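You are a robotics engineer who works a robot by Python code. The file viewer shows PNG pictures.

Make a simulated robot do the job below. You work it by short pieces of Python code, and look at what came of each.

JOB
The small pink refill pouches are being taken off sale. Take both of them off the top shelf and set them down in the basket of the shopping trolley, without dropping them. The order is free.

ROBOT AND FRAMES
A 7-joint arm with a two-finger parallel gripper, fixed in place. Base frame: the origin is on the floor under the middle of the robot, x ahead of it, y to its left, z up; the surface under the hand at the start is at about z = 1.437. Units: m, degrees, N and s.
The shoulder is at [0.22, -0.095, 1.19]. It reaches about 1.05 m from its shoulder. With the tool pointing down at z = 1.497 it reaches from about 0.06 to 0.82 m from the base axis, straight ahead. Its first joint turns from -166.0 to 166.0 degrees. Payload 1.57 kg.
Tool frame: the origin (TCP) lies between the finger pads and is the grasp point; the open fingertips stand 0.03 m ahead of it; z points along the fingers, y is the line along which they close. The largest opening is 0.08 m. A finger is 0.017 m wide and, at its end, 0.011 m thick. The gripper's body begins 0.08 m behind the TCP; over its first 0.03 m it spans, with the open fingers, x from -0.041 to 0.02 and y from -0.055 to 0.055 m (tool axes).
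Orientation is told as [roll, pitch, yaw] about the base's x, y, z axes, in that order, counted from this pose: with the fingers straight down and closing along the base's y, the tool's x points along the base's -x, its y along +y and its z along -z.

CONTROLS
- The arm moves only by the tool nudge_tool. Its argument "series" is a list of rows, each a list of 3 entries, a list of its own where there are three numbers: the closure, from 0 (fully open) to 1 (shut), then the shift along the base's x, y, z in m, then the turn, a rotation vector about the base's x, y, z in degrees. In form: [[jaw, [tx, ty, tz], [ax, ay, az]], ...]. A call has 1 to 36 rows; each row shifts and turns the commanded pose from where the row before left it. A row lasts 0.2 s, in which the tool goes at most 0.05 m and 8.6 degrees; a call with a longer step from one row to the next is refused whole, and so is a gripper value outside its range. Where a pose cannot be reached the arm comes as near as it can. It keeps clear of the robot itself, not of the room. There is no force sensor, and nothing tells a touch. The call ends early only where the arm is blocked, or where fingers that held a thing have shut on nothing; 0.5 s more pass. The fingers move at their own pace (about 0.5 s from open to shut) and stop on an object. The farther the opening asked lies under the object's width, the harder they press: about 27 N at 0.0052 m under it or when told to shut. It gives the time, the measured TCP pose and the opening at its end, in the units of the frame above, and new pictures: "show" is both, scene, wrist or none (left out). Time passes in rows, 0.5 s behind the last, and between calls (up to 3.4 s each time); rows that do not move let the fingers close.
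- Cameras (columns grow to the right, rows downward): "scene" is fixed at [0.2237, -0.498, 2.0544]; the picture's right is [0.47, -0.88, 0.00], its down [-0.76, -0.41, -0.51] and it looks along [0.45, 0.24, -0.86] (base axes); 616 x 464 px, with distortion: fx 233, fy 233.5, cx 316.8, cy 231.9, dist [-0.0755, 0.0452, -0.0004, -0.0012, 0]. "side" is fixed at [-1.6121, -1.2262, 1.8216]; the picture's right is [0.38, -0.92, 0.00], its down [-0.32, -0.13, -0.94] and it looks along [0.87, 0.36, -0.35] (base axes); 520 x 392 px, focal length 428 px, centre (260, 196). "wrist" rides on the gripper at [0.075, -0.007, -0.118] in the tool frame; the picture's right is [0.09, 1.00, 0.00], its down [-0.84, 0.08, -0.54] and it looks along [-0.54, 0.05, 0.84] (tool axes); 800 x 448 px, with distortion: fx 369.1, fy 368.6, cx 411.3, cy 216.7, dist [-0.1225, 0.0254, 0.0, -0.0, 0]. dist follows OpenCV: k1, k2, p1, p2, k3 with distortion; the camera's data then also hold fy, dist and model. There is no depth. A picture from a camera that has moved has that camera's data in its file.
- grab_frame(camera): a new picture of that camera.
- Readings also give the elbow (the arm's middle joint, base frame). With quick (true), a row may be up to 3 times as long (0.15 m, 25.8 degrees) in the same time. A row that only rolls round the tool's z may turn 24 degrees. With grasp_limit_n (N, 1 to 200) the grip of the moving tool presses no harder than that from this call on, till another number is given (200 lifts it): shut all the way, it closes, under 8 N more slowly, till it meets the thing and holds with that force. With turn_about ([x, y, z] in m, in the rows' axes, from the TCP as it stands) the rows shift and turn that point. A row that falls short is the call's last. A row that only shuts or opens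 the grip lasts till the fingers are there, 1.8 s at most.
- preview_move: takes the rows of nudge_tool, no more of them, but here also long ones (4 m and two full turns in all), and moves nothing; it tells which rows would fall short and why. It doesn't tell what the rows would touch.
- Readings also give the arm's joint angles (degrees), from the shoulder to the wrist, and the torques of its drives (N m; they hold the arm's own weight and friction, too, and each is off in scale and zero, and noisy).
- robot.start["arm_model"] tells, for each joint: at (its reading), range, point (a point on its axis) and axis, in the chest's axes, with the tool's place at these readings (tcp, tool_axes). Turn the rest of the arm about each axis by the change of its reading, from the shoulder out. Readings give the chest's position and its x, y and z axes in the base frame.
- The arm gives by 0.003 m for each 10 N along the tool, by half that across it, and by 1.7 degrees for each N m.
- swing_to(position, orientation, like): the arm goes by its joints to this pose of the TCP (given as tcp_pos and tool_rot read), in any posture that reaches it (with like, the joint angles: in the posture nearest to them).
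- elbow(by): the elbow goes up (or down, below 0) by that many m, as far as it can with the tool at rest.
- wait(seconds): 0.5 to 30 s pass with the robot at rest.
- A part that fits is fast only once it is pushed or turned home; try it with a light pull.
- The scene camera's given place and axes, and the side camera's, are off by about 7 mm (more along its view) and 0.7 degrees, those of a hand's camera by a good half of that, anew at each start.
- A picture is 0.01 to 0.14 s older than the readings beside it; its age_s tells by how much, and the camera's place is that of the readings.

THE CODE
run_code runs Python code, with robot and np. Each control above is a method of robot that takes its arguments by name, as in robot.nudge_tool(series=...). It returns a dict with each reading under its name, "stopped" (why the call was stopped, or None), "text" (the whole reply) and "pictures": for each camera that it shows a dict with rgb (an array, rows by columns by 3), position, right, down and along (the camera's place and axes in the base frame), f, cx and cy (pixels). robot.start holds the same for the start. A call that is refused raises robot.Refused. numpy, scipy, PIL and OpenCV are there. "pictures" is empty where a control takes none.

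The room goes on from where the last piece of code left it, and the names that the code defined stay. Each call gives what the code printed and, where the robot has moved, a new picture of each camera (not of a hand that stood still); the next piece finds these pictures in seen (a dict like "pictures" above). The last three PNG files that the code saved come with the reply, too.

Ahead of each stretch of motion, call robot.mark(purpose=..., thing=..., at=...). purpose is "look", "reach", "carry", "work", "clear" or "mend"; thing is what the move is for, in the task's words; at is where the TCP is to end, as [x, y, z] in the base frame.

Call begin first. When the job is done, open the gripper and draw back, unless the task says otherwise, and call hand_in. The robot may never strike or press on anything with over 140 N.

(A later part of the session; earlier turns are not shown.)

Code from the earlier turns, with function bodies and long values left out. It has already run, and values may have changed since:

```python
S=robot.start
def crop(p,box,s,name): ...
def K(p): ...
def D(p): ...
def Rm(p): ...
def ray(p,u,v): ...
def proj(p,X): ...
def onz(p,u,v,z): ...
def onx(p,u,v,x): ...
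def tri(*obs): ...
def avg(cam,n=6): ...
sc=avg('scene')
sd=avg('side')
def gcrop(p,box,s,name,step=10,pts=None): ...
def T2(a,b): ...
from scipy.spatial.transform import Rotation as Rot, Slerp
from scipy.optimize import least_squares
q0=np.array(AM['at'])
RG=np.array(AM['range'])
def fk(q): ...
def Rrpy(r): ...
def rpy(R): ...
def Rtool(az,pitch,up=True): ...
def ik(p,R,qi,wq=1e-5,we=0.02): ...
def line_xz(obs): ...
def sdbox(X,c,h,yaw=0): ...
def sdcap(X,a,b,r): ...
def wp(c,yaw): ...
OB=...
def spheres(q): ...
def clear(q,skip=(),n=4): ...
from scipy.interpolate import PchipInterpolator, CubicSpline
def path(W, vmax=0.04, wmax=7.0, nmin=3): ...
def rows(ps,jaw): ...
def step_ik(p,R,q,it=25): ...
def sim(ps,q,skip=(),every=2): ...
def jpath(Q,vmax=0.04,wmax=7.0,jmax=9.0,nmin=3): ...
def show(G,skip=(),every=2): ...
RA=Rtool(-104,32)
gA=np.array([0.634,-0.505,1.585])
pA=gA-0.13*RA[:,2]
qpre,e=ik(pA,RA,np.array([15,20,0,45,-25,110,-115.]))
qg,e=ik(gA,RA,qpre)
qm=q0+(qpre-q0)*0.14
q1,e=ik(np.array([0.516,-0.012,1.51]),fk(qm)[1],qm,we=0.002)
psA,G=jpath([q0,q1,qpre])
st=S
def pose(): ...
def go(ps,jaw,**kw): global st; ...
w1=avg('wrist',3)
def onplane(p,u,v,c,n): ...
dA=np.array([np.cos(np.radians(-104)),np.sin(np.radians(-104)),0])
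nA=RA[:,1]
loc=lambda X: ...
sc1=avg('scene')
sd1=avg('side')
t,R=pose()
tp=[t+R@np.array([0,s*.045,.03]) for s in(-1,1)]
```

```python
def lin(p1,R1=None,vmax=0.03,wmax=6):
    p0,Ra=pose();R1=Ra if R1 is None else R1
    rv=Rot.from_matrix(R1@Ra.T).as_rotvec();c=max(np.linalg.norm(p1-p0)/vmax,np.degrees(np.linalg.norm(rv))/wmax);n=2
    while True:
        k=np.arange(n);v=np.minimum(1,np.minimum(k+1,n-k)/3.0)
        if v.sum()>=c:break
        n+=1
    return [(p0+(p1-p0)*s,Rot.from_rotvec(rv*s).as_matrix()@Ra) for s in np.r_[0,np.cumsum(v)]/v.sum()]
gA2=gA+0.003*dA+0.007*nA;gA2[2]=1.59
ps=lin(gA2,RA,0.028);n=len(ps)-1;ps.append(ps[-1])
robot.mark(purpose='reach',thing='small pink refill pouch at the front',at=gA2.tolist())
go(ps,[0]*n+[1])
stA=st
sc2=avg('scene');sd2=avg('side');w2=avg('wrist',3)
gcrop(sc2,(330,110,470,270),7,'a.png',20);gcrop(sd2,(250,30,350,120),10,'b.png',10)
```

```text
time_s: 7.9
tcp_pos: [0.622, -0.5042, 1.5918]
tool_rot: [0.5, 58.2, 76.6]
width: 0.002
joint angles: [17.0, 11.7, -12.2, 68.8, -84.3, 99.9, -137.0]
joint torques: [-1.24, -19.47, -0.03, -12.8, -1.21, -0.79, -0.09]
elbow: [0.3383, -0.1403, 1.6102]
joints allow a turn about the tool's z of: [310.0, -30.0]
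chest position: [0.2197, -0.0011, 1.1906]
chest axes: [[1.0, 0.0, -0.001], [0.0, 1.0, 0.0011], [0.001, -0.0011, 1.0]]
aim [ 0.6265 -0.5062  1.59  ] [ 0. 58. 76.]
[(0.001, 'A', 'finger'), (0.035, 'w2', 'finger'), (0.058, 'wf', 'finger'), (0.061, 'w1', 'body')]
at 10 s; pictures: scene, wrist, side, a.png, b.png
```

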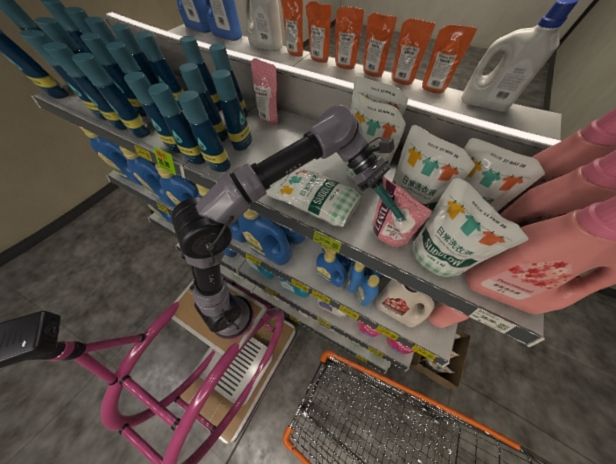

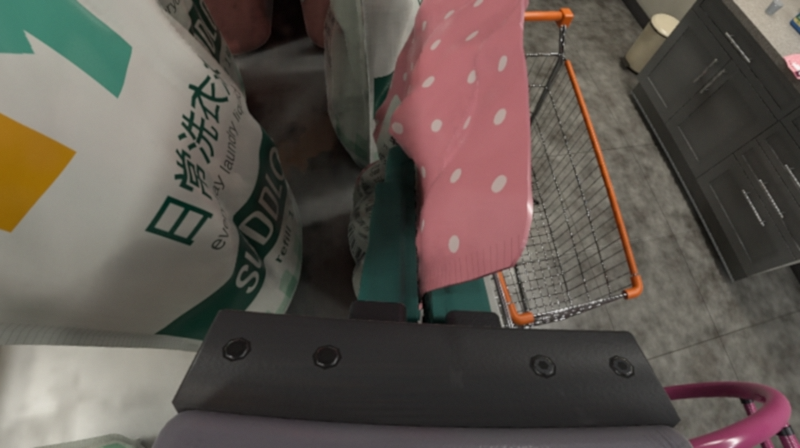

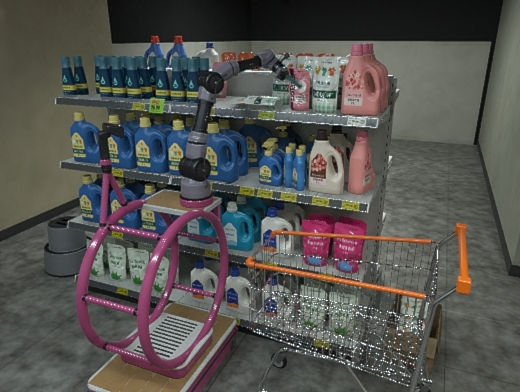

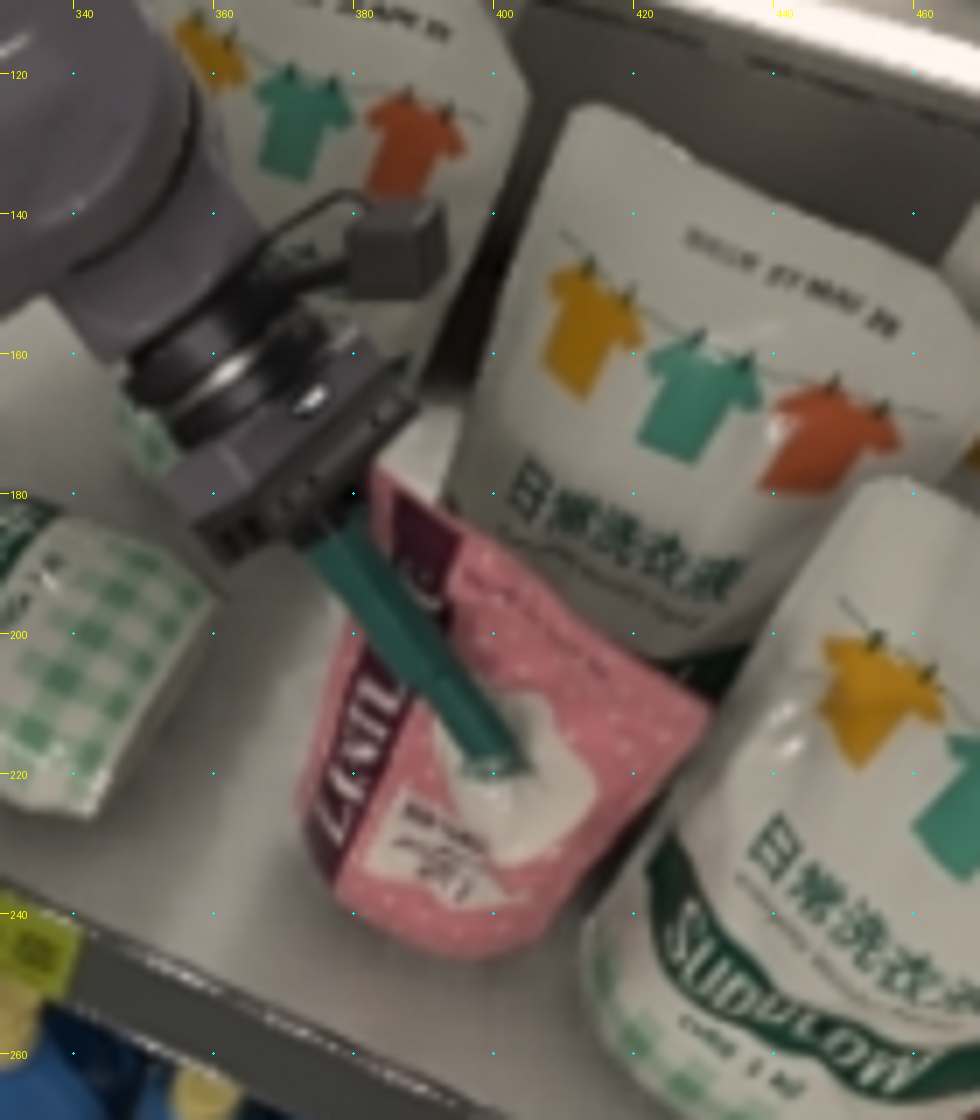

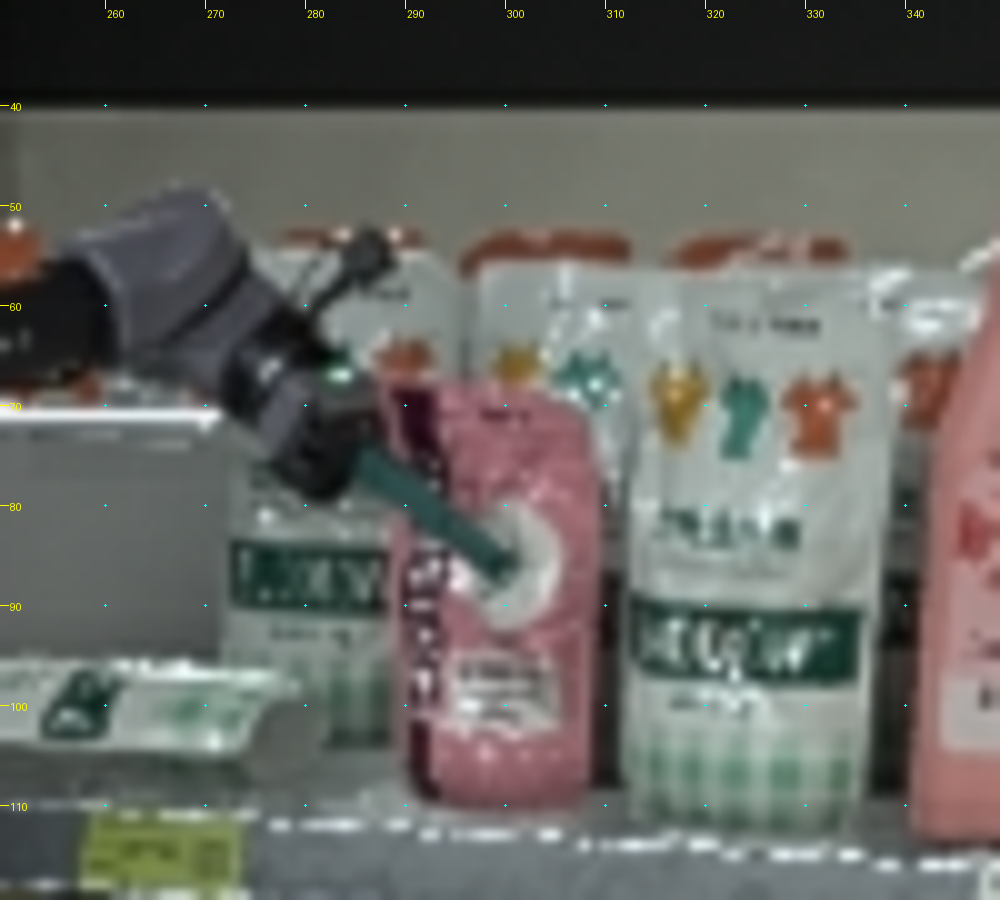

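```python
p1=pose()[0]+np.array([-0.010,0.012,0.045])
robot.mark(purpose='carry',thing='small pink refill pouch at the front',at=p1.tolist())
go(lin(p1,None,0.022),1)
sc2=avg('scene');sd2=avg('side');w2=avg('wrist',3)
gcrop(sc2,(330,110,470,270),7,'a.png',20);gcrop(sd2,(250,30,350,120),10,'b.png',10)
```

```text
time_s: 10.8
tcp_pos: [0.6143, -0.4918, 1.6368]
tool_rot: [0.3, 58.1, 76.3]
width: 0.002
joint angles: [15.8, 12.1, -13.4, 61.3, -86.0, 105.9, -145.4]
joint torques: [-0.7, -21.54, -0.51, -13.36, -1.89, -1.34, -0.06]
elbow: [0.3404, -0.1391, 1.6081]
joints allow a turn about the tool's z of: [310.0, -20.0]
chest position: [0.2197, -0.0011, 1.1906]
chest axes: [[1.0, 0.0, -0.001], [0.0, 1.0, 0.0011], [0.001, -0.0011, 1.0]]
aim [ 0.612  -0.4922  1.6368] [ 0.5 58.2 76.6]
[(-0.01, 'A', 'finger'), (0.057, 'w2', 'finger'), (0.063, 'wf', 'finger'), (0.083, 'w1', 'body')]
at 12 s; pictures: scene, wrist, side, a.png, b.png
```

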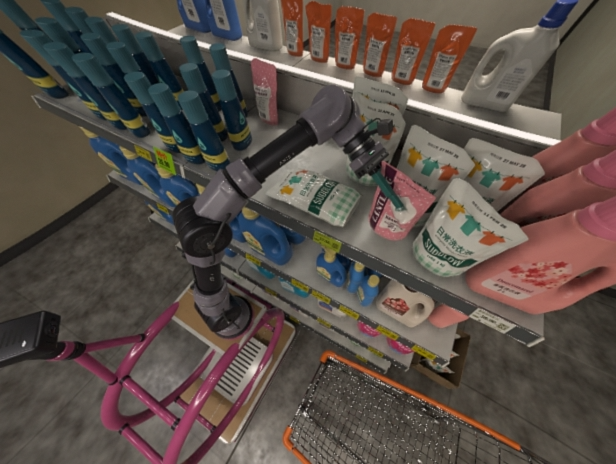

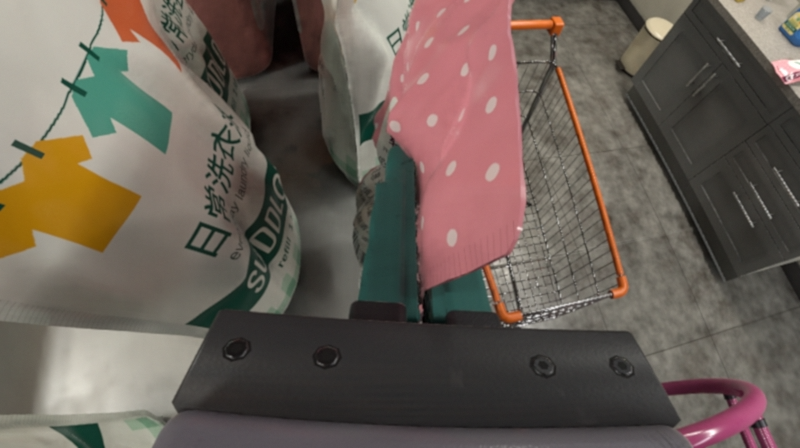

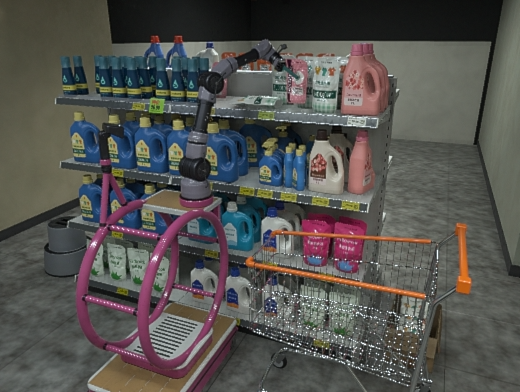

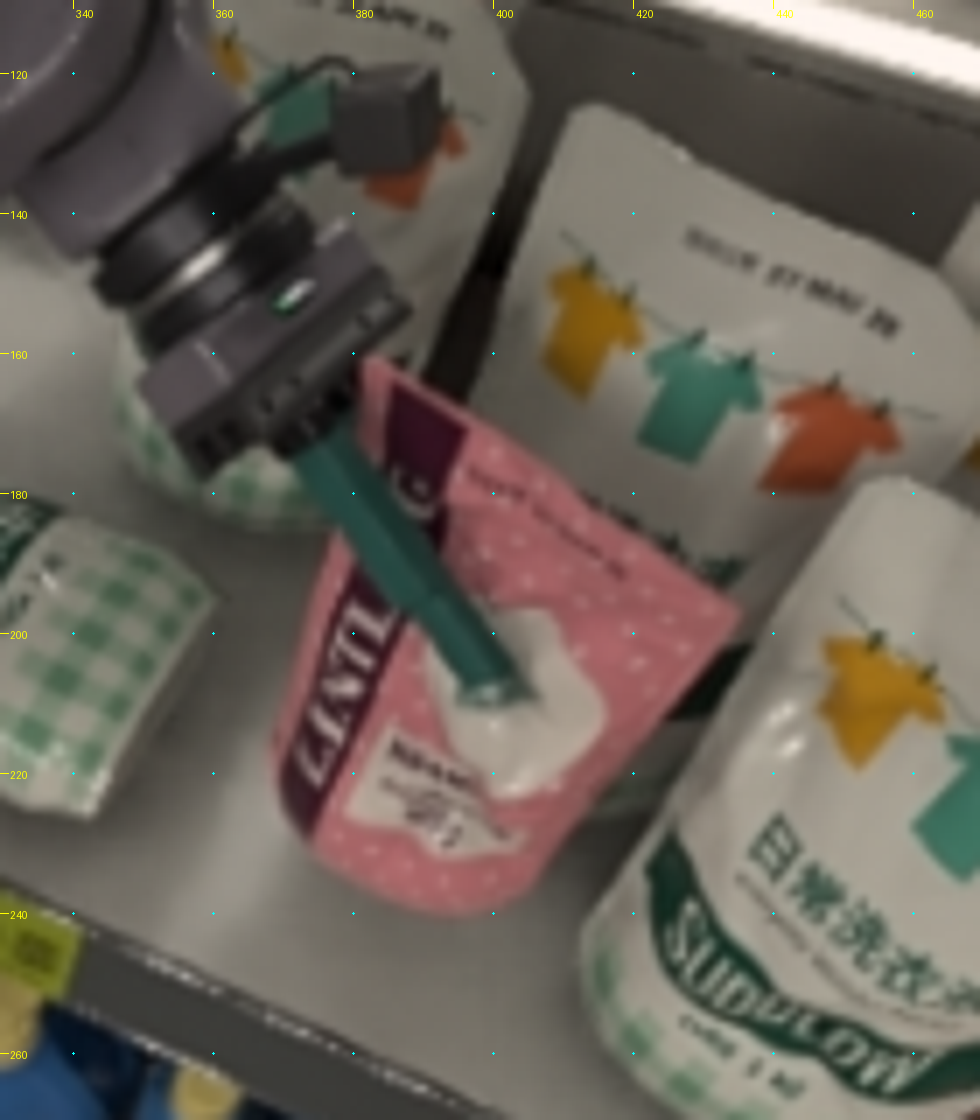

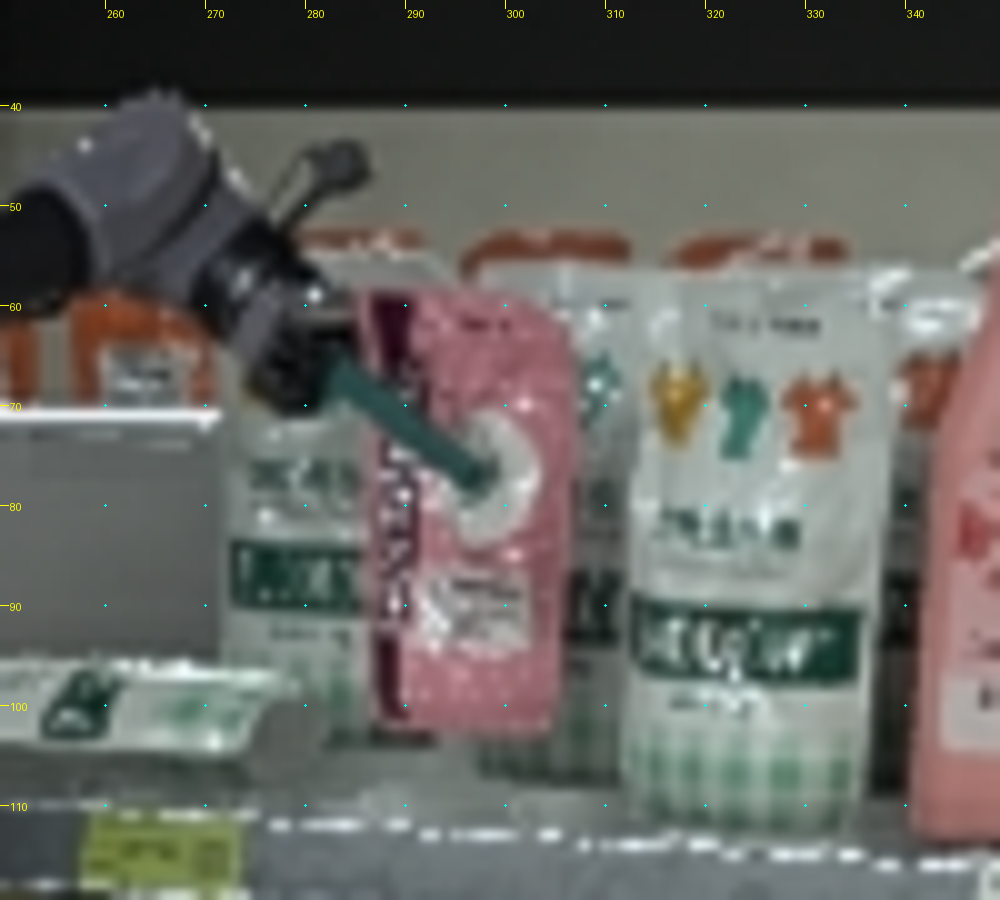

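```python
OB.pop('A',None)
_sph=spheres;HELD=[32,0.15]
def spheres(q):
    C,r,nm=_sph(q)
    if HELD:
        t,R,_,_=fk(q);Rl=R@Rtool(0,HELD[0]).T
        E=np.array([t+Rl@np.array([d,0,z]) for d in(-.01,.025,.06) for z in np.linspace(-HELD[1]+.03,-HELD[1]+.2,5)])
        return np.r_[C,E],np.r_[r,[.03]*len(E)],nm+['pouch']*len(E)
    return C,r,nm
def curW():
    p,R=pose();z=R[:,2];return np.r_[p,np.degrees(np.arctan2(z[1],z[0])),np.degrees(np.arcsin(-z[2]))]
W=[curW(),[0.46,-0.505,1.635,-107,32],[0.27,-0.66,1.45,-115,32],[0.10,-0.83,1.10,-122,32],[0.065,-0.87,0.72,-122,32]]
ps=path(W,0.044);print(len(ps));ps[0]=pose()
q=sim(ps,st['joint angles'])
sim(path([W[-1],[0.065,-0.87,0.63,-122,32]]),q)
```

```text
33
0 [ 0.614 -0.492  1.637] [  16.   13.  -13.   61.  -86.  106. -145.] 0.0 [(0.002, 'wf', 'pouch'), (0.034, 'shelf', 'pouch'), (0.054, 'w2', 'finger')]
2 [ 0.571 -0.493  1.637] [  17.    7.  -14.   68.  -86.  104. -143.] 0.0 [(0.024, 'wf', 'pouch'), (0.034, 'shelf', 'pouch'), (0.073, 'lying', 'pouch')]
4 [ 0.486 -0.501  1.636] [  19.   -2.  -15.   79.  -86.   99. -141.] 0.0 [(0.054, 'shelf', 'pouch'), (0.083, 'wf', 'finger'), (0.096, 'goods', 'pouch')]
6 [ 0.408 -0.526  1.618] [  21.   -8.  -20.   87.  -84.   92. -139.] 0.0 [(0.111, 'shelf', 'pouch'), (0.132, 'goods', 'pouch'), (0.144, 'wf', 'finger')]
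8 [ 0.354 -0.57   1.569] [  24.   -9.  -27.   95.  -80.   80. -132.] 0.0 [(0.157, 'lying', 'wrist'), (0.157, 'shelf', 'pouch'), (0.159, 'goods', 'pouch')]
10 [ 0.311 -0.616  1.511] [  26.   -7.  -34.  101.  -77.   67. -124.] 0.0 [(0.16, 'lying', 'wrist'), (0.165, 'shelf', 'body'), (0.188, 'wf', 'body')]
12 [ 0.27 -0.66  1.45] [  30.   -2.  -41.  106.  -73.   52. -116.] 0.0 [(0.165, 'shelf', 'wrist'), (0.191, 'goods', 'body'), (0.192, 'lying', 'wrist')]
14 [ 0.227 -0.7    1.388] [  36.    6.  -46.  108.  -70.   36. -108.] 0.0 [(0.181, 'shelf', 'wrist'), (0.191, 'goods', 'wrist'), (0.226, 'lying', 'elbow')]
16 [ 0.187 -0.74   1.323] [ 43.  17. -48. 109. -68.  22. -97.] 0.0 [(0.175, 'lying', 'elbow'), (0.188, 'shelf', 'elbow'), (0.21, 'goods', 'wrist')]
18 [ 0.151 -0.776  1.255] [ 46.  30. -54. 108. -70.   7. -81.] 0.0 [(0.119, 'shelf', 'elbow'), (0.122, 'lying', 'elbow'), (0.147, 'goods', 'elbow')]
20 [ 0.121 -0.808  1.181] [ 46.  49. -65. 106. -59. -11. -69.] 0.0 [(0.034, 'shelf', 'elbow'), (0.039, 'goods', 'elbow'), (0.059, 'lying', 'elbow')]
22 [ 0.1   -0.83   1.101] [ 49.  63. -68. 103. -44. -20. -69.] 0.0 [(0.011, 'goods', 'elbow'), (0.034, 'shelf', 'elbow'), (0.083, 'lying', 'elbow')]
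24 [ 0.087 -0.844  1.017] [ 51.  75. -67. 100. -32. -25. -69.] 0.0 [(0.009, 'goods', 'elbow'), (0.046, 'shelves', 'elbow'), (0.075, 'shelf', 'elbow')]
26 [ 0.077 -0.856  0.933] [ 53.  86. -67.  95. -22. -27. -68.] 0.0 [(-0.012, 'shelves', 'elbow'), (0.019, 'goods', 'elbow'), (0.082, 'tnear', 'finger')]
28 [ 0.07  -0.865  0.848] [ 55.  96. -66.  87. -15. -25. -67.] 0.0 [(0.002, 'shelves', 'elbow'), (0.037, 'goods', 'elbow'), (0.075, 'tnear', 'finger')]
30 [ 0.066 -0.869  0.763] [ 57. 106. -67.  78.  -9. -21. -67.] 0.0 [(0.008, 'tfar', 'fore'), (0.027, 'shelves', 'elbow'), (0.065, 'tfront', 'elbow2')]
32 [ 0.065 -0.87   0.72 ] [ 58. 111. -68.  73.  -6. -18. -67.] 0.0 [(-0.026, 'tfar', 'elbow2'), (0.03, 'tfront', 'elbow2'), (0.043, 'shelves', 'elbow')]
0 [ 0.065 -0.87   0.72 ] [ 58. 111. -68.  73.  -6. -18. -67.] 0.0 [(-0.026, 'tfar', 'elbow2'), (0.03, 'tfront', 'elbow2'), (0.043, 'shelves', 'elbow')]
2 [ 0.065 -0.87   0.69 ] [ 59. 115. -70.  68.  -4. -16. -67.] 0.0 [(-0.053, 'tfar', 'elbow2'), (0.007, 'tfront', 'elbow2'), (0.05, 'tfloor', 'pouch')]
4 [ 0.065 -0.87   0.64 ] [ 62. 118. -72.  60.   1. -11. -70.] 0.059 [(-0.06, 'tfar', 'elbow2'), (-0.012, 'tfront', 'elbow2'), (0.029, 'tfloor', 'pouch')]
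5 [ 0.065 -0.87   0.63 ] [ 62. 118. -72.  58.   4. -10. -73.] 0.078 [(-0.058, 'tfar', 'elbow2'), (-0.01, 'tfront', 'elbow2'), (0.028, 'tfloor', 'pouch')]
at 12 s; pictures: none, as the robot has not moved
```

```python
import itertools,time
def simq(ps,q,it=10):
    q=np.array(q,float);Q=[];em=0
    for p,R in ps:
        q,e=step_ik(p,R,q,it);Q.append(q);em=max(em,e)
    return np.array(Q),em
res=[];t0=time.time()
for a1,a2,a3,(af,xf) in itertools.product((-100,-115),(-85,-110,-135,-150),(-60,-80,-135,-150,-165),((-60,.2),(-125,.065),(-140,.05))):
    if abs(a3-af)>30 or abs(a3-a2)>55:continue
    W=[curW(),[0.46,-0.505,1.635,a1,32],[0.27,-0.66,1.45,a2,32],[xf+.02,-0.83,1.10,a3,32],[xf,-0.86,0.72,af,32],[xf,-0.86,0.635,af,32]]
    ps=path(W,0.044);Q,em=simq(ps,st['joint angles'])
    c=min(clear(q,('tfloor',),1)[0] for q in Q[5::2]);res.append((c,(a1,a2,a3,af),round(em,3),Q[-1].round(0).tolist(),np.abs(np.diff(Q,axis=0)).max().round(0),Q[:,5].min().round(0)))
for r in sorted(res,reverse=True)[:24]:print(r)
print(time.time()-t0)
```

```text
((0.065, 'tfar', 'wrist'), (-100, -85, -135, -125), np.float64(0.342), [-70.0, -84.0, -147.0, 69.0, -164.0, 62.0, -50.0], np.float64(33.0), np.float64(14.0))
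((0.065, 'tfar', 'wrist'), (-115, -85, -135, -125), np.float64(0.342), [-70.0, -84.0, -147.0, 69.0, -164.0, 62.0, -50.0], np.float64(30.0), np.float64(15.0))
((0.053, 'tfar', 'elbow2'), (-115, -110, -80, -60), np.float64(0.0), [83.0, 102.0, -32.0, 60.0, -15.0, -67.0, -121.0], np.float64(13.0), np.float64(-72.0))
((0.047, 'tfar', 'pouch'), (-100, -110, -60, -60), np.float64(0.0), [98.0, 97.0, -5.0, 60.0, -38.0, -53.0, -142.0], np.float64(24.0), np.float64(-54.0))
((0.047, 'tfar', 'pouch'), (-115, -110, -60, -60), np.float64(0.0), [104.0, 97.0, 6.0, 60.0, -47.0, -46.0, -149.0], np.float64(31.0), np.float64(-47.0))
((0.046, 'tfar', 'elbow2'), (-100, -110, -80, -60), np.float64(0.0), [82.0, 103.0, -34.0, 60.0, -13.0, -68.0, -119.0], np.float64(15.0), np.float64(-74.0))
((0.044, 'tnear', 'pouch'), (-100, -85, -135, -140), np.float64(0.376), [-72.0, -84.0, -147.0, 63.0, -158.0, 71.0, -57.0], np.float64(32.0), np.float64(13.0))
((0.044, 'tnear', 'pouch'), (-115, -85, -135, -140), np.float64(0.376), [-72.0, -84.0, -147.0, 63.0, -158.0, 71.0, -57.0], np.float64(30.0), np.float64(14.0))
((0.035, 'tfar', 'elbow2'), (-115, -150, -135, -125), np.float64(0.0), [83.0, 99.0, -20.0, 60.0, -138.0, 35.0, -11.0], np.float64(18.0), np.float64(17.0))
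((0.027, 'tfar', 'elbow2'), (-100, -150, -135, -125), np.float64(0.0), [83.0, 99.0, -20.0, 60.0, -138.0, 35.0, -11.0], np.float64(18.0), np.float64(17.0))
((0.026, 'tfar', 'pouch'), (-100, -85, -60, -60), np.float64(0.341), [-62.0, -84.0, -147.0, 69.0, -56.0, -33.0, -172.0], np.float64(15.0), np.float64(-33.0))
((0.026, 'tfar', 'pouch'), (-115, -85, -60, -60), np.float64(0.341), [-62.0, -84.0, -147.0, 69.0, -56.0, -33.0, -172.0], np.float64(13.0), np.float64(-33.0))
((0.024, 'tfar', 'elbow2'), (-100, -135, -135, -125), np.float64(0.0), [80.0, 100.0, -25.0, 60.0, -136.0, 32.0, -7.0], np.float64(25.0), np.float64(4.0))
((0.011, 'tfar', 'elbow2'), (-115, -150, -150, -125), np.float64(0.0), [77.0, 102.0, -30.0, 60.0, -134.0, 29.0, -1.0], np.float64(25.0), np.float64(16.0))
((0.008, 'tfar', 'elbow2'), (-115, -150, -135, -140), np.float64(0.0), [80.0, 103.0, -26.0, 50.0, -94.0, 33.0, -38.0], np.float64(13.0), np.float64(16.0))
((0.003, 'tfar', 'elbow2'), (-100, -150, -135, -140), np.float64(0.0), [80.0, 103.0, -26.0, 50.0, -94.0, 33.0, -38.0], np.float64(13.0), np.float64(16.0))
((0.003, 'tfar', 'elbow2'), (-100, -150, -150, -125), np.float64(0.0), [77.0, 102.0, -30.0, 60.0, -134.0, 29.0, -1.0], np.float64(25.0), np.float64(16.0))
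((-0.011, 'tfar', 'elbow2'), (-115, -150, -150, -140), np.float64(0.0), [76.0, 105.0, -34.0, 50.0, -82.0, 28.0, -38.0], np.float64(8.0), np.float64(18.0))
((-0.015, 'tfar', 'elbow2'), (-100, -150, -150, -140), np.float64(0.0), [76.0, 105.0, -34.0, 50.0, -82.0, 28.0, -38.0], np.float64(8.0), np.float64(18.0))
((-0.017, 'tfar', 'elbow2'), (-115, -150, -165, -140), np.float64(0.0), [75.0, 106.0, -37.0, 50.0, -77.0, 26.0, -39.0], np.float64(9.0), np.float64(17.0))
((-0.021, 'tfar', 'elbow2'), (-100, -150, -165, -140), np.float64(0.0), [75.0, 106.0, -37.0, 50.0, -77.0, 26.0, -39.0], np.float64(9.0), np.float64(17.0))
((-0.028, 'tfar', 'elbow2'), (-100, -135, -150, -140), np.float64(0.0), [73.0, 108.0, -42.0, 50.0, -68.0, 23.0, -41.0], np.float64(7.0), np.float64(11.0))
((-0.028, 'tfar', 'elbow2'), (-115, -135, -150, -140), np.float64(0.0), [73.0, 108.0, -43.0, 50.0, -67.0, 23.0, -41.0], np.float64(7.0), np.float64(11.0))
((-0.03, 'tfar', 'elbow2'), (-100, -135, -165, -140), np.float64(0.0), [72.0, 108.0, -44.0, 50.0, -65.0, 22.0, -42.0], np.float64(8.0), np.float64(12.0))
5.64644455909729
at 12 s; pictures: none, as the robot has not moved
```

```python
ps1=path([curW(),[0.44,-0.50,1.64,-110,32]],0.04);ps1[0]=pose()
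Q1,_=simq(ps1,st['joint angles']);qa=Q1[-1];print(qa)
def ik3(p,R,qi,j3):
    def f(q):
        t,Rq,_,_=fk(q);return np.r_[t-p,0.3*Rot.from_matrix(Rq@R.T).as_rotvec(),0.01*np.radians(q[2]-j3)]
    r=least_squares(f,np.clip(qi,RG[:,0]+.01,RG[:,1]-.01),bounds=(RG[:,0],RG[:,1]),x_scale=50);return r.x,np.linalg.norm(r.fun[:6])
def tilt(q):
    return np.degrees(np.arccos(np.clip((fk(q)[1]@Rtool(0,HELD[0]).T)[2,2],-1,1)))
for az,j3 in((-128,0),(-128,12)):
    Rb=Rtool(az,32);pb=np.array([0.07,-0.84,1.12])
    qb,e=ik3(pb,Rb,np.array([90,35,0,105,-110,30,-60.]),j3);print(qb,e)
    a,b=fk(qa)[0],fk(qb)[0]
    for s in np.linspace(0,1,9):
        q=qa+(qb-qa)*s;t=fk(q)[0];print(t.round(3),round(tilt(q)),sdcap(t[None],a,b,0).round(3),clear(q,n=2))
    sim(path([np.r_[pb,az,32],[0.07,-0.85,0.635,az,32]]),qb,every=3)
```

```text
[  19.2034   -5.5343  -16.7049   81.2338  -88.0227  101.4552 -142.0327]
[  93.0463   39.6098   -0.       98.4612 -117.7246   35.7564  -57.4903] 7.049736158199339e-13
[ 0.44 -0.5   1.64] 0 [0.] [(0.092, 'shelf', 'pouch'), (0.124, 'goods', 'pouch')]
[ 0.433 -0.565  1.617] 8 [0.047] [(0.095, 'shelf', 'pouch'), (0.105, 'wf', 'body')]
[ 0.416 -0.632  1.584] 15 [0.089] [(0.071, 'wf', 'body'), (0.091, 'lying', 'wrist')]
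[ 0.387 -0.698  1.537] 19 [0.122] [(0.058, 'wf', 'wrist'), (0.077, 'shelf', 'wrist')]
[ 0.343 -0.76   1.477] 21 [0.141] [(0.043, 'shelf', 'wrist'), (0.069, 'wf', 'wrist')]
[ 0.287 -0.81   1.403] 20 [0.142] [(0.076, 'shelf', 'wrist'), (0.083, 'goods', 'wrist')]
[ 0.218 -0.843  1.316] 16 [0.119] [(0.139, 'goods', 'wrist'), (0.144, 'shelf', 'wrist')]
[ 0.144 -0.854  1.22 ] 9 [0.071] [(0.216, 'goods', 'wrist'), (0.218, 'shelf', 'elbow')]
[ 0.07 -0.84  1.12] 0 [0.] [(0.103, 'tnear', 'pouch'), (0.226, 'tfar', 'pouch')]
0 [ 0.07 -0.84  1.12] [  93.   40.   -0.   98. -118.   36.  -57.] 0.0 [(0.103, 'tnear', 'pouch'), (0.226, 'tfar', 'pouch'), (0.247, 'shelves', 'upper')]
3 [ 0.07  -0.842  1.045] [  94.   47.    1.   98. -129.   40.  -47.] 0.0 [(0.07, 'tnear', 'pouch'), (0.21, 'tfar', 'pouch'), (0.247, 'shelves', 'upper')]
6 [ 0.07  -0.844  0.933] [  94.   59.    2.   95. -141.   46.  -37.] 0.0 [(0.069, 'tnear', 'pouch'), (0.131, 'tfar', 'wrist'), (0.186, 'tfront', 'wrist')]
9 [ 0.07  -0.846  0.822] [  94.   72.    2.   87. -147.   50.  -32.] 0.0 [(0.064, 'tfar', 'wrist'), (0.069, 'tnear', 'pouch'), (0.128, 'tfront', 'wrist')]
12 [ 0.07  -0.848  0.71 ] [  94.   86.    1.   74. -148.   51.  -31.] 0.0 [(0.057, 'tfar', 'wrist'), (0.069, 'tnear', 'pouch'), (0.07, 'tfloor', 'pouch')]
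15 [ 0.07  -0.85   0.635] [  94.   97.    2.   62. -147.   49.  -33.] 0.0 [(-0.005, 'tfloor', 'pouch'), (0.058, 'tfar', 'wrist'), (0.069, 'tnear', 'pouch')]
[ 101.6289   40.1896   12.       98.4612 -121.2088   42.5769  -63.0316] 4.5567669678181335e-10
[ 0.44 -0.5   1.64] 0 [0.] [(0.092, 'shelf', 'pouch'), (0.124, 'goods', 'pouch')]
[ 0.435 -0.562  1.617] 8 [0.045] [(0.094, 'shelf', 'pouch'), (0.105, 'wf', 'body')]
[ 0.419 -0.628  1.582] 15 [0.087] [(0.069, 'wf', 'body'), (0.087, 'lying', 'wrist')]
[ 0.389 -0.695  1.533] 19 [0.119] [(0.054, 'wf', 'wrist'), (0.073, 'shelf', 'wrist')]
[ 0.345 -0.757  1.471] 21 [0.138] [(0.037, 'shelf', 'wrist'), (0.065, 'wf', 'wrist')]
[ 0.286 -0.808  1.395] 19 [0.137] [(0.073, 'shelf', 'wrist'), (0.078, 'goods', 'wrist')]
[ 0.216 -0.841  1.309] 15 [0.114] [(0.138, 'goods', 'wrist'), (0.143, 'shelf', 'wrist')]
[ 0.142 -0.852  1.216] 9 [0.067] [(0.216, 'goods', 'wrist'), (0.221, 'tnear', 'pouch')]
[ 0.07 -0.84  1.12] 0 [0.] [(0.103, 'tnear', 'pouch'), (0.226, 'tfar', 'pouch')]
0 [ 0.07 -0.84  1.12] [ 102.   40.   12.   98. -121.   43.  -63.] 0.0 [(0.103, 'tnear', 'pouch'), (0.226, 'tfar', 'pouch'), (0.247, 'shelves', 'upper')]
3 [ 0.07  -0.842  1.045] [ 101.   47.   12.   98. -132.   46.  -54.] 0.0 [(0.07, 'tnear', 'pouch'), (0.21, 'tfar', 'pouch'), (0.247, 'shelves', 'upper')]
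6 [ 0.07  -0.844  0.933] [ 101.   59.   11.   95. -143.   51.  -45.] 0.0 [(0.069, 'tnear', 'pouch'), (0.13, 'tfar', 'wrist'), (0.186, 'tfront', 'wrist')]
9 [ 0.07  -0.846  0.822] [ 100.   73.   10.   87. -150.   55.  -40.] 0.0 [(0.065, 'tfar', 'wrist'), (0.069, 'tnear', 'pouch'), (0.127, 'tfront', 'wrist')]
12 [ 0.07  -0.848  0.71 ] [  99.   87.    9.   74. -152.   55.  -38.] 0.0 [(0.058, 'tfar', 'wrist'), (0.069, 'tnear', 'pouch'), (0.07, 'tfloor', 'pouch')]
15 [ 0.07  -0.85   0.635] [  98.   97.    9.   62. -152.   53.  -39.] 0.0 [(-0.005, 'tfloor', 'pouch'), (0.058, 'tfar', 'wrist'), (0.069, 'tnear', 'pouch')]
at 12 s; pictures: none, as the robot has not moved
```

```python
ps1=path([curW(),[0.48,-0.497,1.638,-106,32],[0.34,-0.53,1.63,-116,32]],0.04);ps1[0]=pose()
Q1,_=simq(ps1,st['joint angles']);qa=Q1[-1];show(Q1)
Rb=Rtool(-125,32);pb=np.array([0.065,-0.845,1.12])
qb,e=ik3(pb,Rb,np.array([90,35,0,105,-110,30,-60.]),4);print(qb,e)
def showswing(qa,qb,skip=()):
    a,b=fk(qa)[0],fk(qb)[0]
    for s in np.linspace(0,1,11):
        q=qa+(qb-qa)*s;t=fk(q)[0];print(t.round(3),round(tilt(q)) if HELD else '',sdcap(t[None],a,b,0).round(3),clear(q,skip,n=2))
showswing(qa,qb)
sim(path([np.r_[pb,-125,32],[0.065,-0.86,0.635,-125,32]]),qb,every=3)
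```

```text
0 [ 0.614 -0.492  1.637] [  16.   13.  -13.   61.  -86.  106. -145.] [(0.002, 'wf', 'pouch'), (0.034, 'shelf', 'pouch'), (0.054, 'w2', 'finger')]
2 [ 0.574 -0.492  1.638] [  16.    7.  -14.   68.  -86.  103. -143.] [(0.022, 'wf', 'pouch'), (0.035, 'shelf', 'pouch'), (0.073, 'lying', 'pouch')]
4 [ 0.495 -0.496  1.638] [  18.   -2.  -15.   78.  -86.  100. -142.] [(0.05, 'shelf', 'pouch'), (0.08, 'wf', 'finger'), (0.095, 'goods', 'pouch')]
6 [ 0.416 -0.507  1.636] [  20.   -8.  -18.   84.  -86.   98. -142.] [(0.111, 'shelf', 'pouch'), (0.137, 'goods', 'pouch'), (0.145, 'wf', 'finger')]
8 [ 0.353 -0.526  1.631] [  23.  -10.  -21.   87.  -87.   96. -141.] [(0.167, 'shelf', 'pouch'), (0.184, 'goods', 'pouch'), (0.195, 'lying', 'body')]
9 [ 0.34 -0.53  1.63] [  24.  -11.  -22.   87.  -87.   96. -141.] [(0.179, 'shelf', 'pouch'), (0.194, 'goods', 'pouch'), (0.203, 'lying', 'body')]
[  97.1725   39.664     4.       98.4813 -122.5506   34.8436  -56.8307] 3.9117521409526463e-13
[ 0.34 -0.53  1.63] 0 [0.] [(0.179, 'shelf', 'pouch'), (0.194, 'goods', 'pouch')]
[ 0.34  -0.572  1.62 ] 7 [0.033] [(0.165, 'lying', 'wrist'), (0.17, 'wf', 'body')]
[ 0.337 -0.617  1.602] 13 [0.065] [(0.137, 'lying', 'wrist'), (0.146, 'wf', 'body')]
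[ 0.327 -0.665  1.574] 18 [0.093] [(0.116, 'wf', 'wrist'), (0.133, 'lying', 'wrist')]
[ 0.31  -0.713  1.536] 21 [0.116] [(0.102, 'shelf', 'wrist'), (0.109, 'wf', 'wrist')]
[ 0.285 -0.759  1.487] 22 [0.13] [(0.091, 'shelf', 'wrist'), (0.116, 'wf', 'wrist')]
[ 0.251 -0.8    1.428] 22 [0.133] [(0.11, 'shelf', 'wrist'), (0.119, 'goods', 'wrist')]
[ 0.209 -0.831  1.359] 19 [0.122] [(0.148, 'goods', 'wrist'), (0.151, 'shelf', 'wrist')]
[ 0.162 -0.85   1.284] 14 [0.096] [(0.197, 'goods', 'wrist'), (0.204, 'shelf', 'wrist')]
[ 0.113 -0.855  1.203] 8 [0.055] [(0.196, 'tnear', 'pouch'), (0.243, 'shelf', 'elbow')]
[ 0.065 -0.845  1.12 ] 0 [0.] [(0.102, 'tnear', 'pouch'), (0.231, 'tfar', 'pouch')]
0 [ 0.065 -0.845  1.12 ] [  97.   40.    4.   98. -123.   35.  -57.] 0.0 [(0.102, 'tnear', 'pouch'), (0.231, 'tfar', 'pouch'), (0.247, 'shelves', 'upper')]
3 [ 0.065 -0.847  1.045] [  98.   47.    5.   98. -134.   40.  -47.] 0.0 [(0.068, 'tnear', 'pouch'), (0.216, 'tfar', 'body'), (0.247, 'shelves', 'upper')]
6 [ 0.065 -0.851  0.933] [  98.   59.    6.   95. -146.   46.  -39.] 0.0 [(0.067, 'tnear', 'pouch'), (0.14, 'tfar', 'wrist'), (0.187, 'tfront', 'wrist')]
9 [ 0.065 -0.854  0.822] [  98.   72.    5.   86. -152.   50.  -34.] 0.0 [(0.067, 'tnear', 'pouch'), (0.076, 'tfar', 'wrist'), (0.13, 'tfront', 'wrist')]
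12 [ 0.065 -0.858  0.71 ] [  97.   87.    5.   73. -154.   51.  -33.] 0.0 [(0.068, 'tnear', 'pouch'), (0.07, 'tfloor', 'pouch'), (0.071, 'tfar', 'wrist')]
15 [ 0.065 -0.86   0.635] [  97.   97.    5.   60. -153.   49.  -34.] 0.0 [(-0.005, 'tfloor', 'pouch'), (0.068, 'tnear', 'pouch'), (0.071, 'tfar', 'wrist')]
at 12 s; pictures: none, as the robot has not moved
```

```python
robot.mark(purpose='carry',thing='small pink refill pouch at the front',at=[0.065,-0.86,0.64])
go(ps1,1)
assert st['stopped'] is None and np.abs(np.array(st['joint angles'])-qa).max()<4 and st['width']>0.001
st=robot.swing_to(position=pb.tolist(),orientation=rpy(Rb).tolist(),like=qb.tolist());print(st['text'])
```

```text
time_s: 14.6
tcp_pos: [0.3386, -0.5303, 1.6311]
tool_rot: [0.1, 58.0, 63.8]
width: 0.002
joint angles: [24.0, -10.9, -21.9, 87.0, -87.1, 96.4, -141.3]
joint torques: [-0.3, -7.91, 2.61, -13.51, -1.67, -1.43, -0.02]
elbow: [0.1725, -0.0922, 1.625]
joints allow a turn about the tool's z of: [310.0, -30.0]
chest position: [0.2193, -0.0011, 1.1907]
chest axes: [[1.0, 0.0, -0.0007], [0.0, 1.0, 0.0011], [0.0007, -0.0011, 1.0]]
aim [ 0.34 -0.53  1.63] [ 0. 58. 64.]
[(0.181, 'shelf', 'pouch'), (0.197, 'goods', 'pouch'), (0.205, 'lying', 'body'), (0.206, 'wf', 'body')]
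time_s: 19.3
tcp_pos: [0.0642, -0.8457, 1.1206]
tool_rot: [0.3, 57.9, 55.5]
width: 0.002
joint angles: [94.6, 39.0, 0.1, 99.1, -122.4, 32.4, -54.3]
joint torques: [-0.66, -32.77, 0.12, -12.84, -0.7, 0.98, -0.12]
elbow: [0.1976, -0.3994, 1.5007]
chest position: [0.2196, -0.0037, 1.1889]
chest axes: [[1.0, 0.0, -0.0006], [0.0, 1.0, 0.0021], [0.0006, -0.0021, 1.0]]
at 20 s; pictures: scene, wrist, side
```

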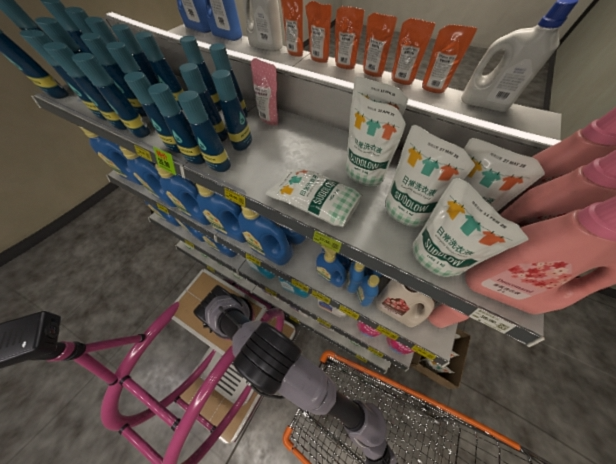

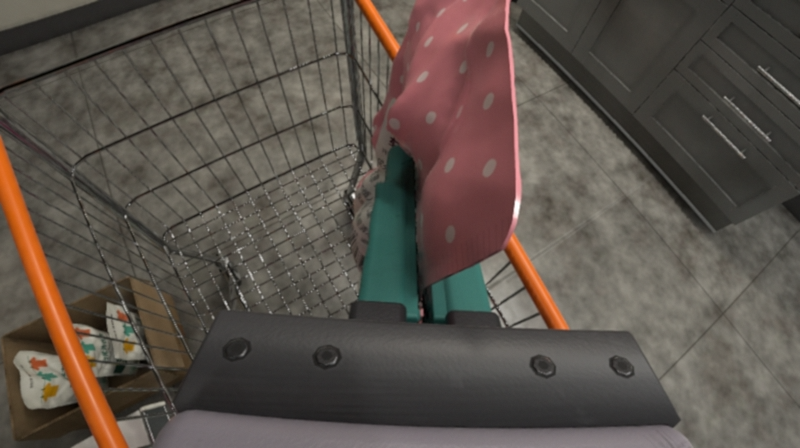

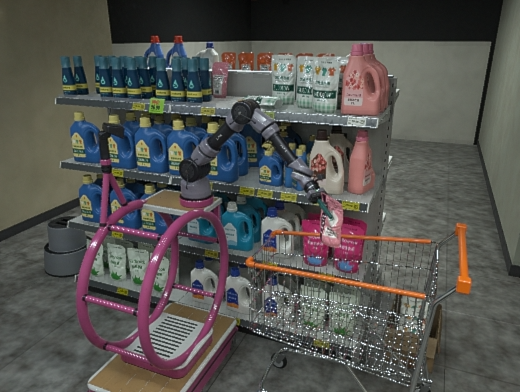

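```python
sc3=avg('scene');sd3=avg('side');w3=avg('wrist',4)
gcrop(w3,(130,110,400,330),5,'a.png',20);gcrop(sd3,(290,170,370,260),10,'b.png',10,[pose()[0],pose()[0]+np.array([-.015,-.02,-.15])])
gcrop(w2,(470,0,650,330),4,'c.png',20)
print(tri((w3,361,146),(w1,519,127),(sd,412,386)),tri((w3,165,238),(sc,459,428)))
```

```text
(array([-0.1164, -1.2811,  0.4932]), [0.0114, 0.0101, 0.0052]) (array([ 0.3378, -1.2488,  0.567 ]), [0.0059, 0.0059])
at 31 s; pictures: a.png, b.png, c.png
```

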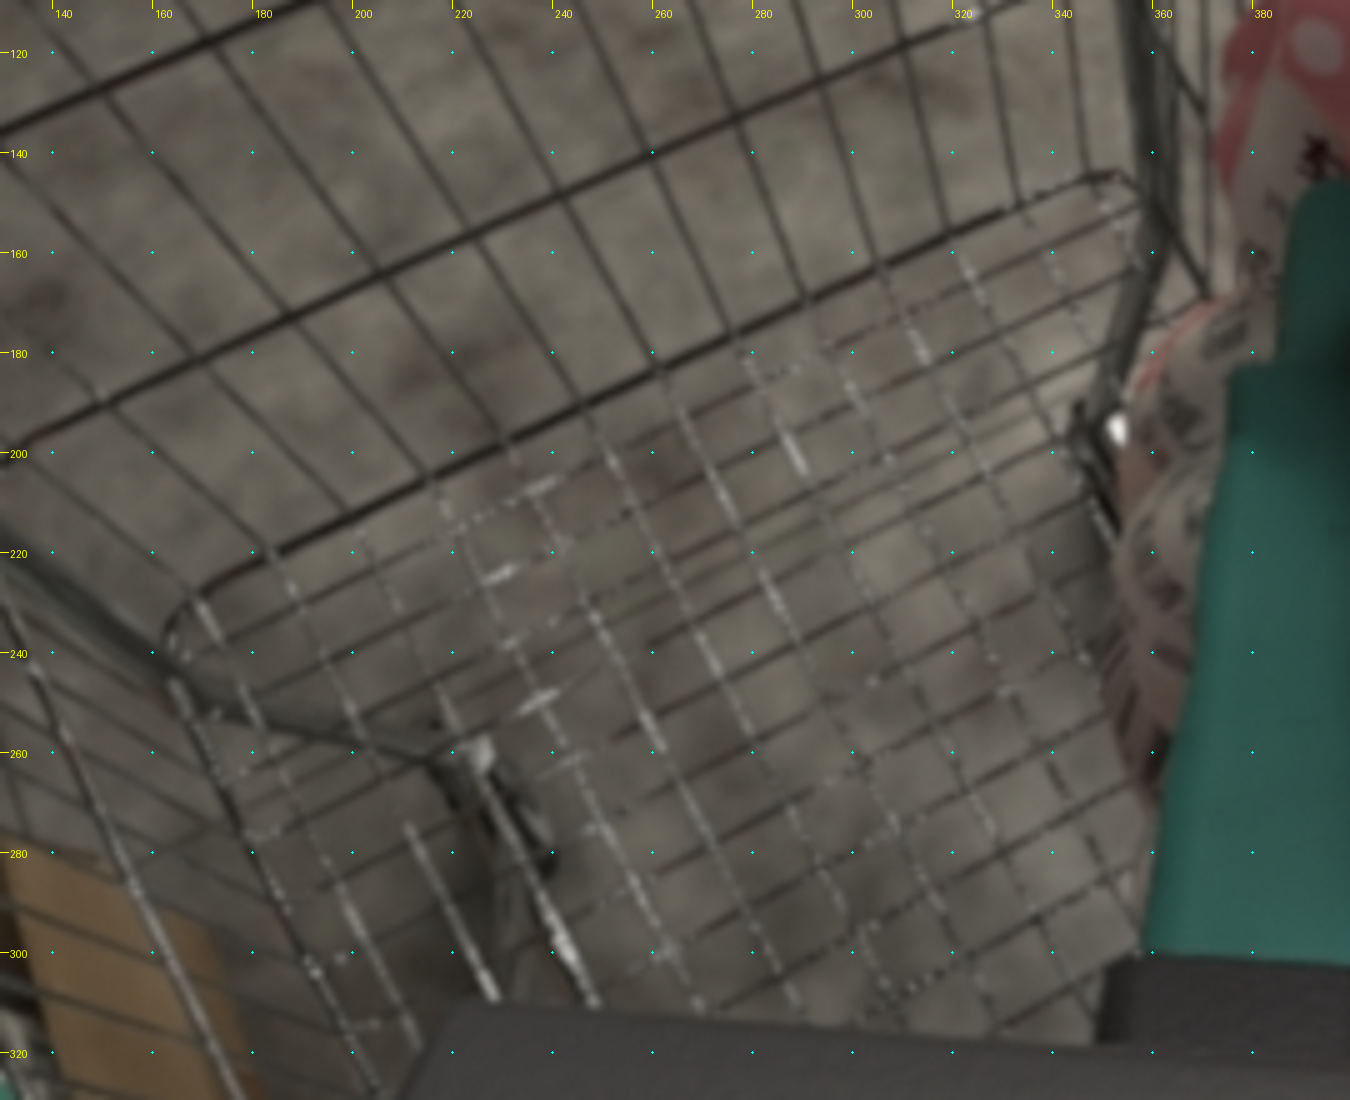

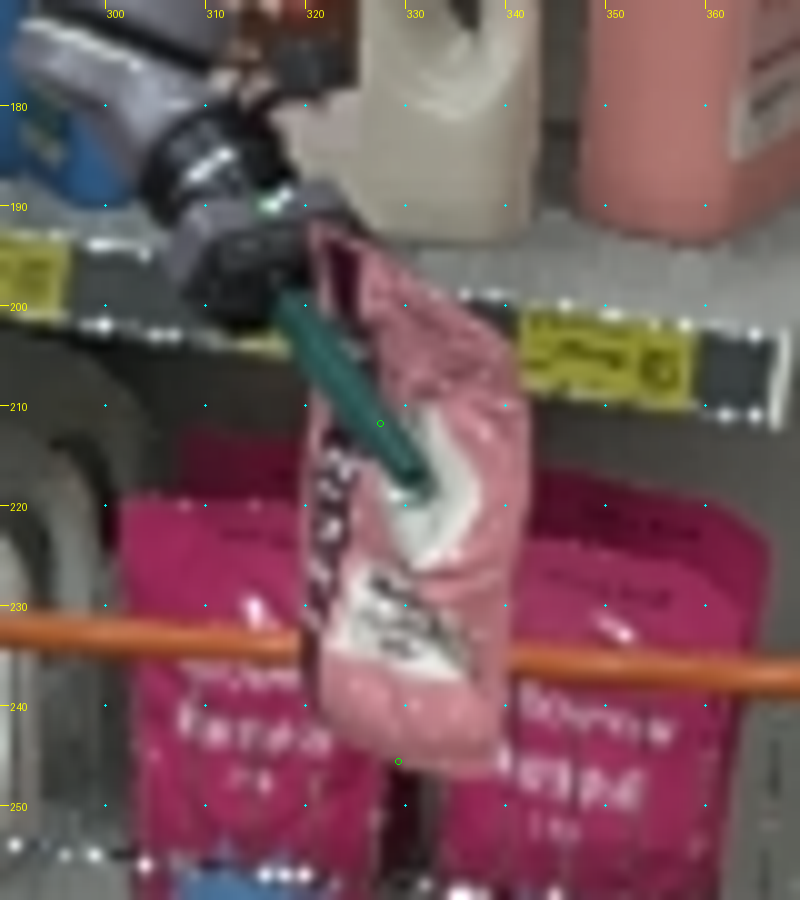

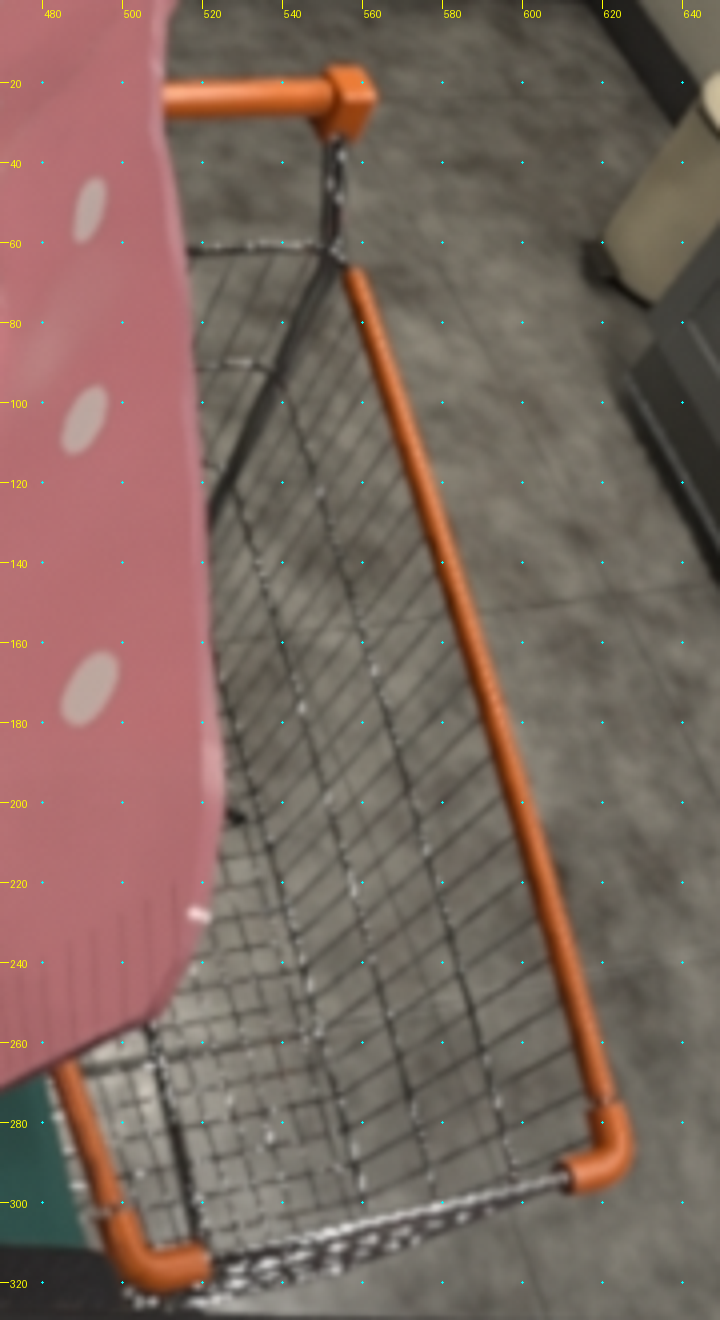

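```python
def plane(p,a,b):
    o,d1=ray(p,*a);_,d2=ray(p,*b);n=np.cross(d1,d2);return o,n/np.linalg.norm(n)
o,n=plane(sd,(254,330.5),(407,385))
for uv in[(530,190),(548,260),(560,300)]:print('w2',onplane(w2,*uv,o,n))
for uv in[(310,419),(360,461)]:print('sc',onplane(sc,*uv,o,n))
for uv in[(362,152),(371,168)]:print('w3',onplane(w3,*uv,o,n))
o,n=plane(sd,(256,264.5),(422,295.5))
for uv in[(558,69),(620,272)]:print('rail w2',onplane(w2,*uv,o,n))
for uv in[(294,451),(306,462)]:print('rail sc',onplane(sc,*uv,o,n))
for uv in[(366,3),(557,322)]:print('rail w3',onplane(w3,*uv,o,n))
o,n=plane(sc,(360,378),(440,418))
for uv in[(170,258),(204,327)]:print('far w3',onplane(w3,*uv,o,n))
print(tri((w3,353,144),(w1,515,120)))
for z in(.47,.49,.51):print(onz(w3,164,233,z),onz(w3,355,145,z))
ps=lin(np.array([0.065,-0.86,0.69]),Rb,0.04);sim(ps,st['joint angles'],every=4)
```

```text
w2 [-0.0919 -1.0469  0.4893]
w2 [-0.0613 -0.7424  0.4923]
w2 [-0.0516 -0.586   0.4991]
sc [-0.0069 -0.5807  0.4599]
sc [-0.0324 -0.8899  0.452 ]
w3 [-0.1203 -1.274   0.492 ]
w3 [-0.1164 -1.2219  0.4938]
rail w2 [-0.1165 -1.2852  0.9185]
rail w2 [-0.055  -0.5806  0.8666]
rail sc [-0.0612 -0.5522  0.8698]
rail sc [-0.0645 -0.6078  0.8729]
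rail w3 [-0.1187 -1.2295  0.9187]
rail w3 [-0.0764 -0.7526  0.8832]
far w3 [ 0.3271 -1.1699  0.6129]
far w3 [ 0.3169 -1.0259  0.6049]
(array([-0.1232, -1.341 ,  0.4521]), [0.0071, 0.0071])
[ 0.3715 -1.3188  0.47  ] [-0.1216 -1.3155  0.47  ]
[ 0.3646 -1.3055  0.49  ] [-0.1158 -1.3022  0.49  ]
[ 0.3578 -1.2921  0.51  ] [-0.11   -1.2889  0.51  ]
0 [ 0.064 -0.846  1.121] [  94.   40.   -0.   98. -122.   32.  -55.] 0.0 [(0.102, 'tnear', 'pouch'), (0.232, 'tfar', 'pouch'), (0.247, 'shelves', 'upper')]
4 [ 0.064 -0.85   1.003] [  96.   51.    2.   97. -139.   40.  -41.] 0.0 [(0.066, 'tnear', 'pouch'), (0.187, 'tfar', 'body'), (0.24, 'tfront', 'wrist')]
8 [ 0.065 -0.855  0.847] [  96.   69.    3.   88. -150.   48.  -33.] 0.0 [(0.067, 'tnear', 'pouch'), (0.086, 'tfar', 'wrist'), (0.14, 'tfront', 'wrist')]
12 [ 0.065 -0.86   0.703] [  96.   88.    3.   72. -152.   49.  -31.] 0.0 [(0.063, 'tfloor', 'pouch'), (0.068, 'tnear', 'pouch'), (0.07, 'tfar', 'wrist')]
13 [ 0.065 -0.86   0.69 ] [  96.   89.    3.   70. -152.   49.  -31.] 0.0 [(0.05, 'tfloor', 'pouch'), (0.068, 'tnear', 'pouch'), (0.07, 'tfar', 'wrist')]
at 31 s; pictures: none, as the robot has not moved
```

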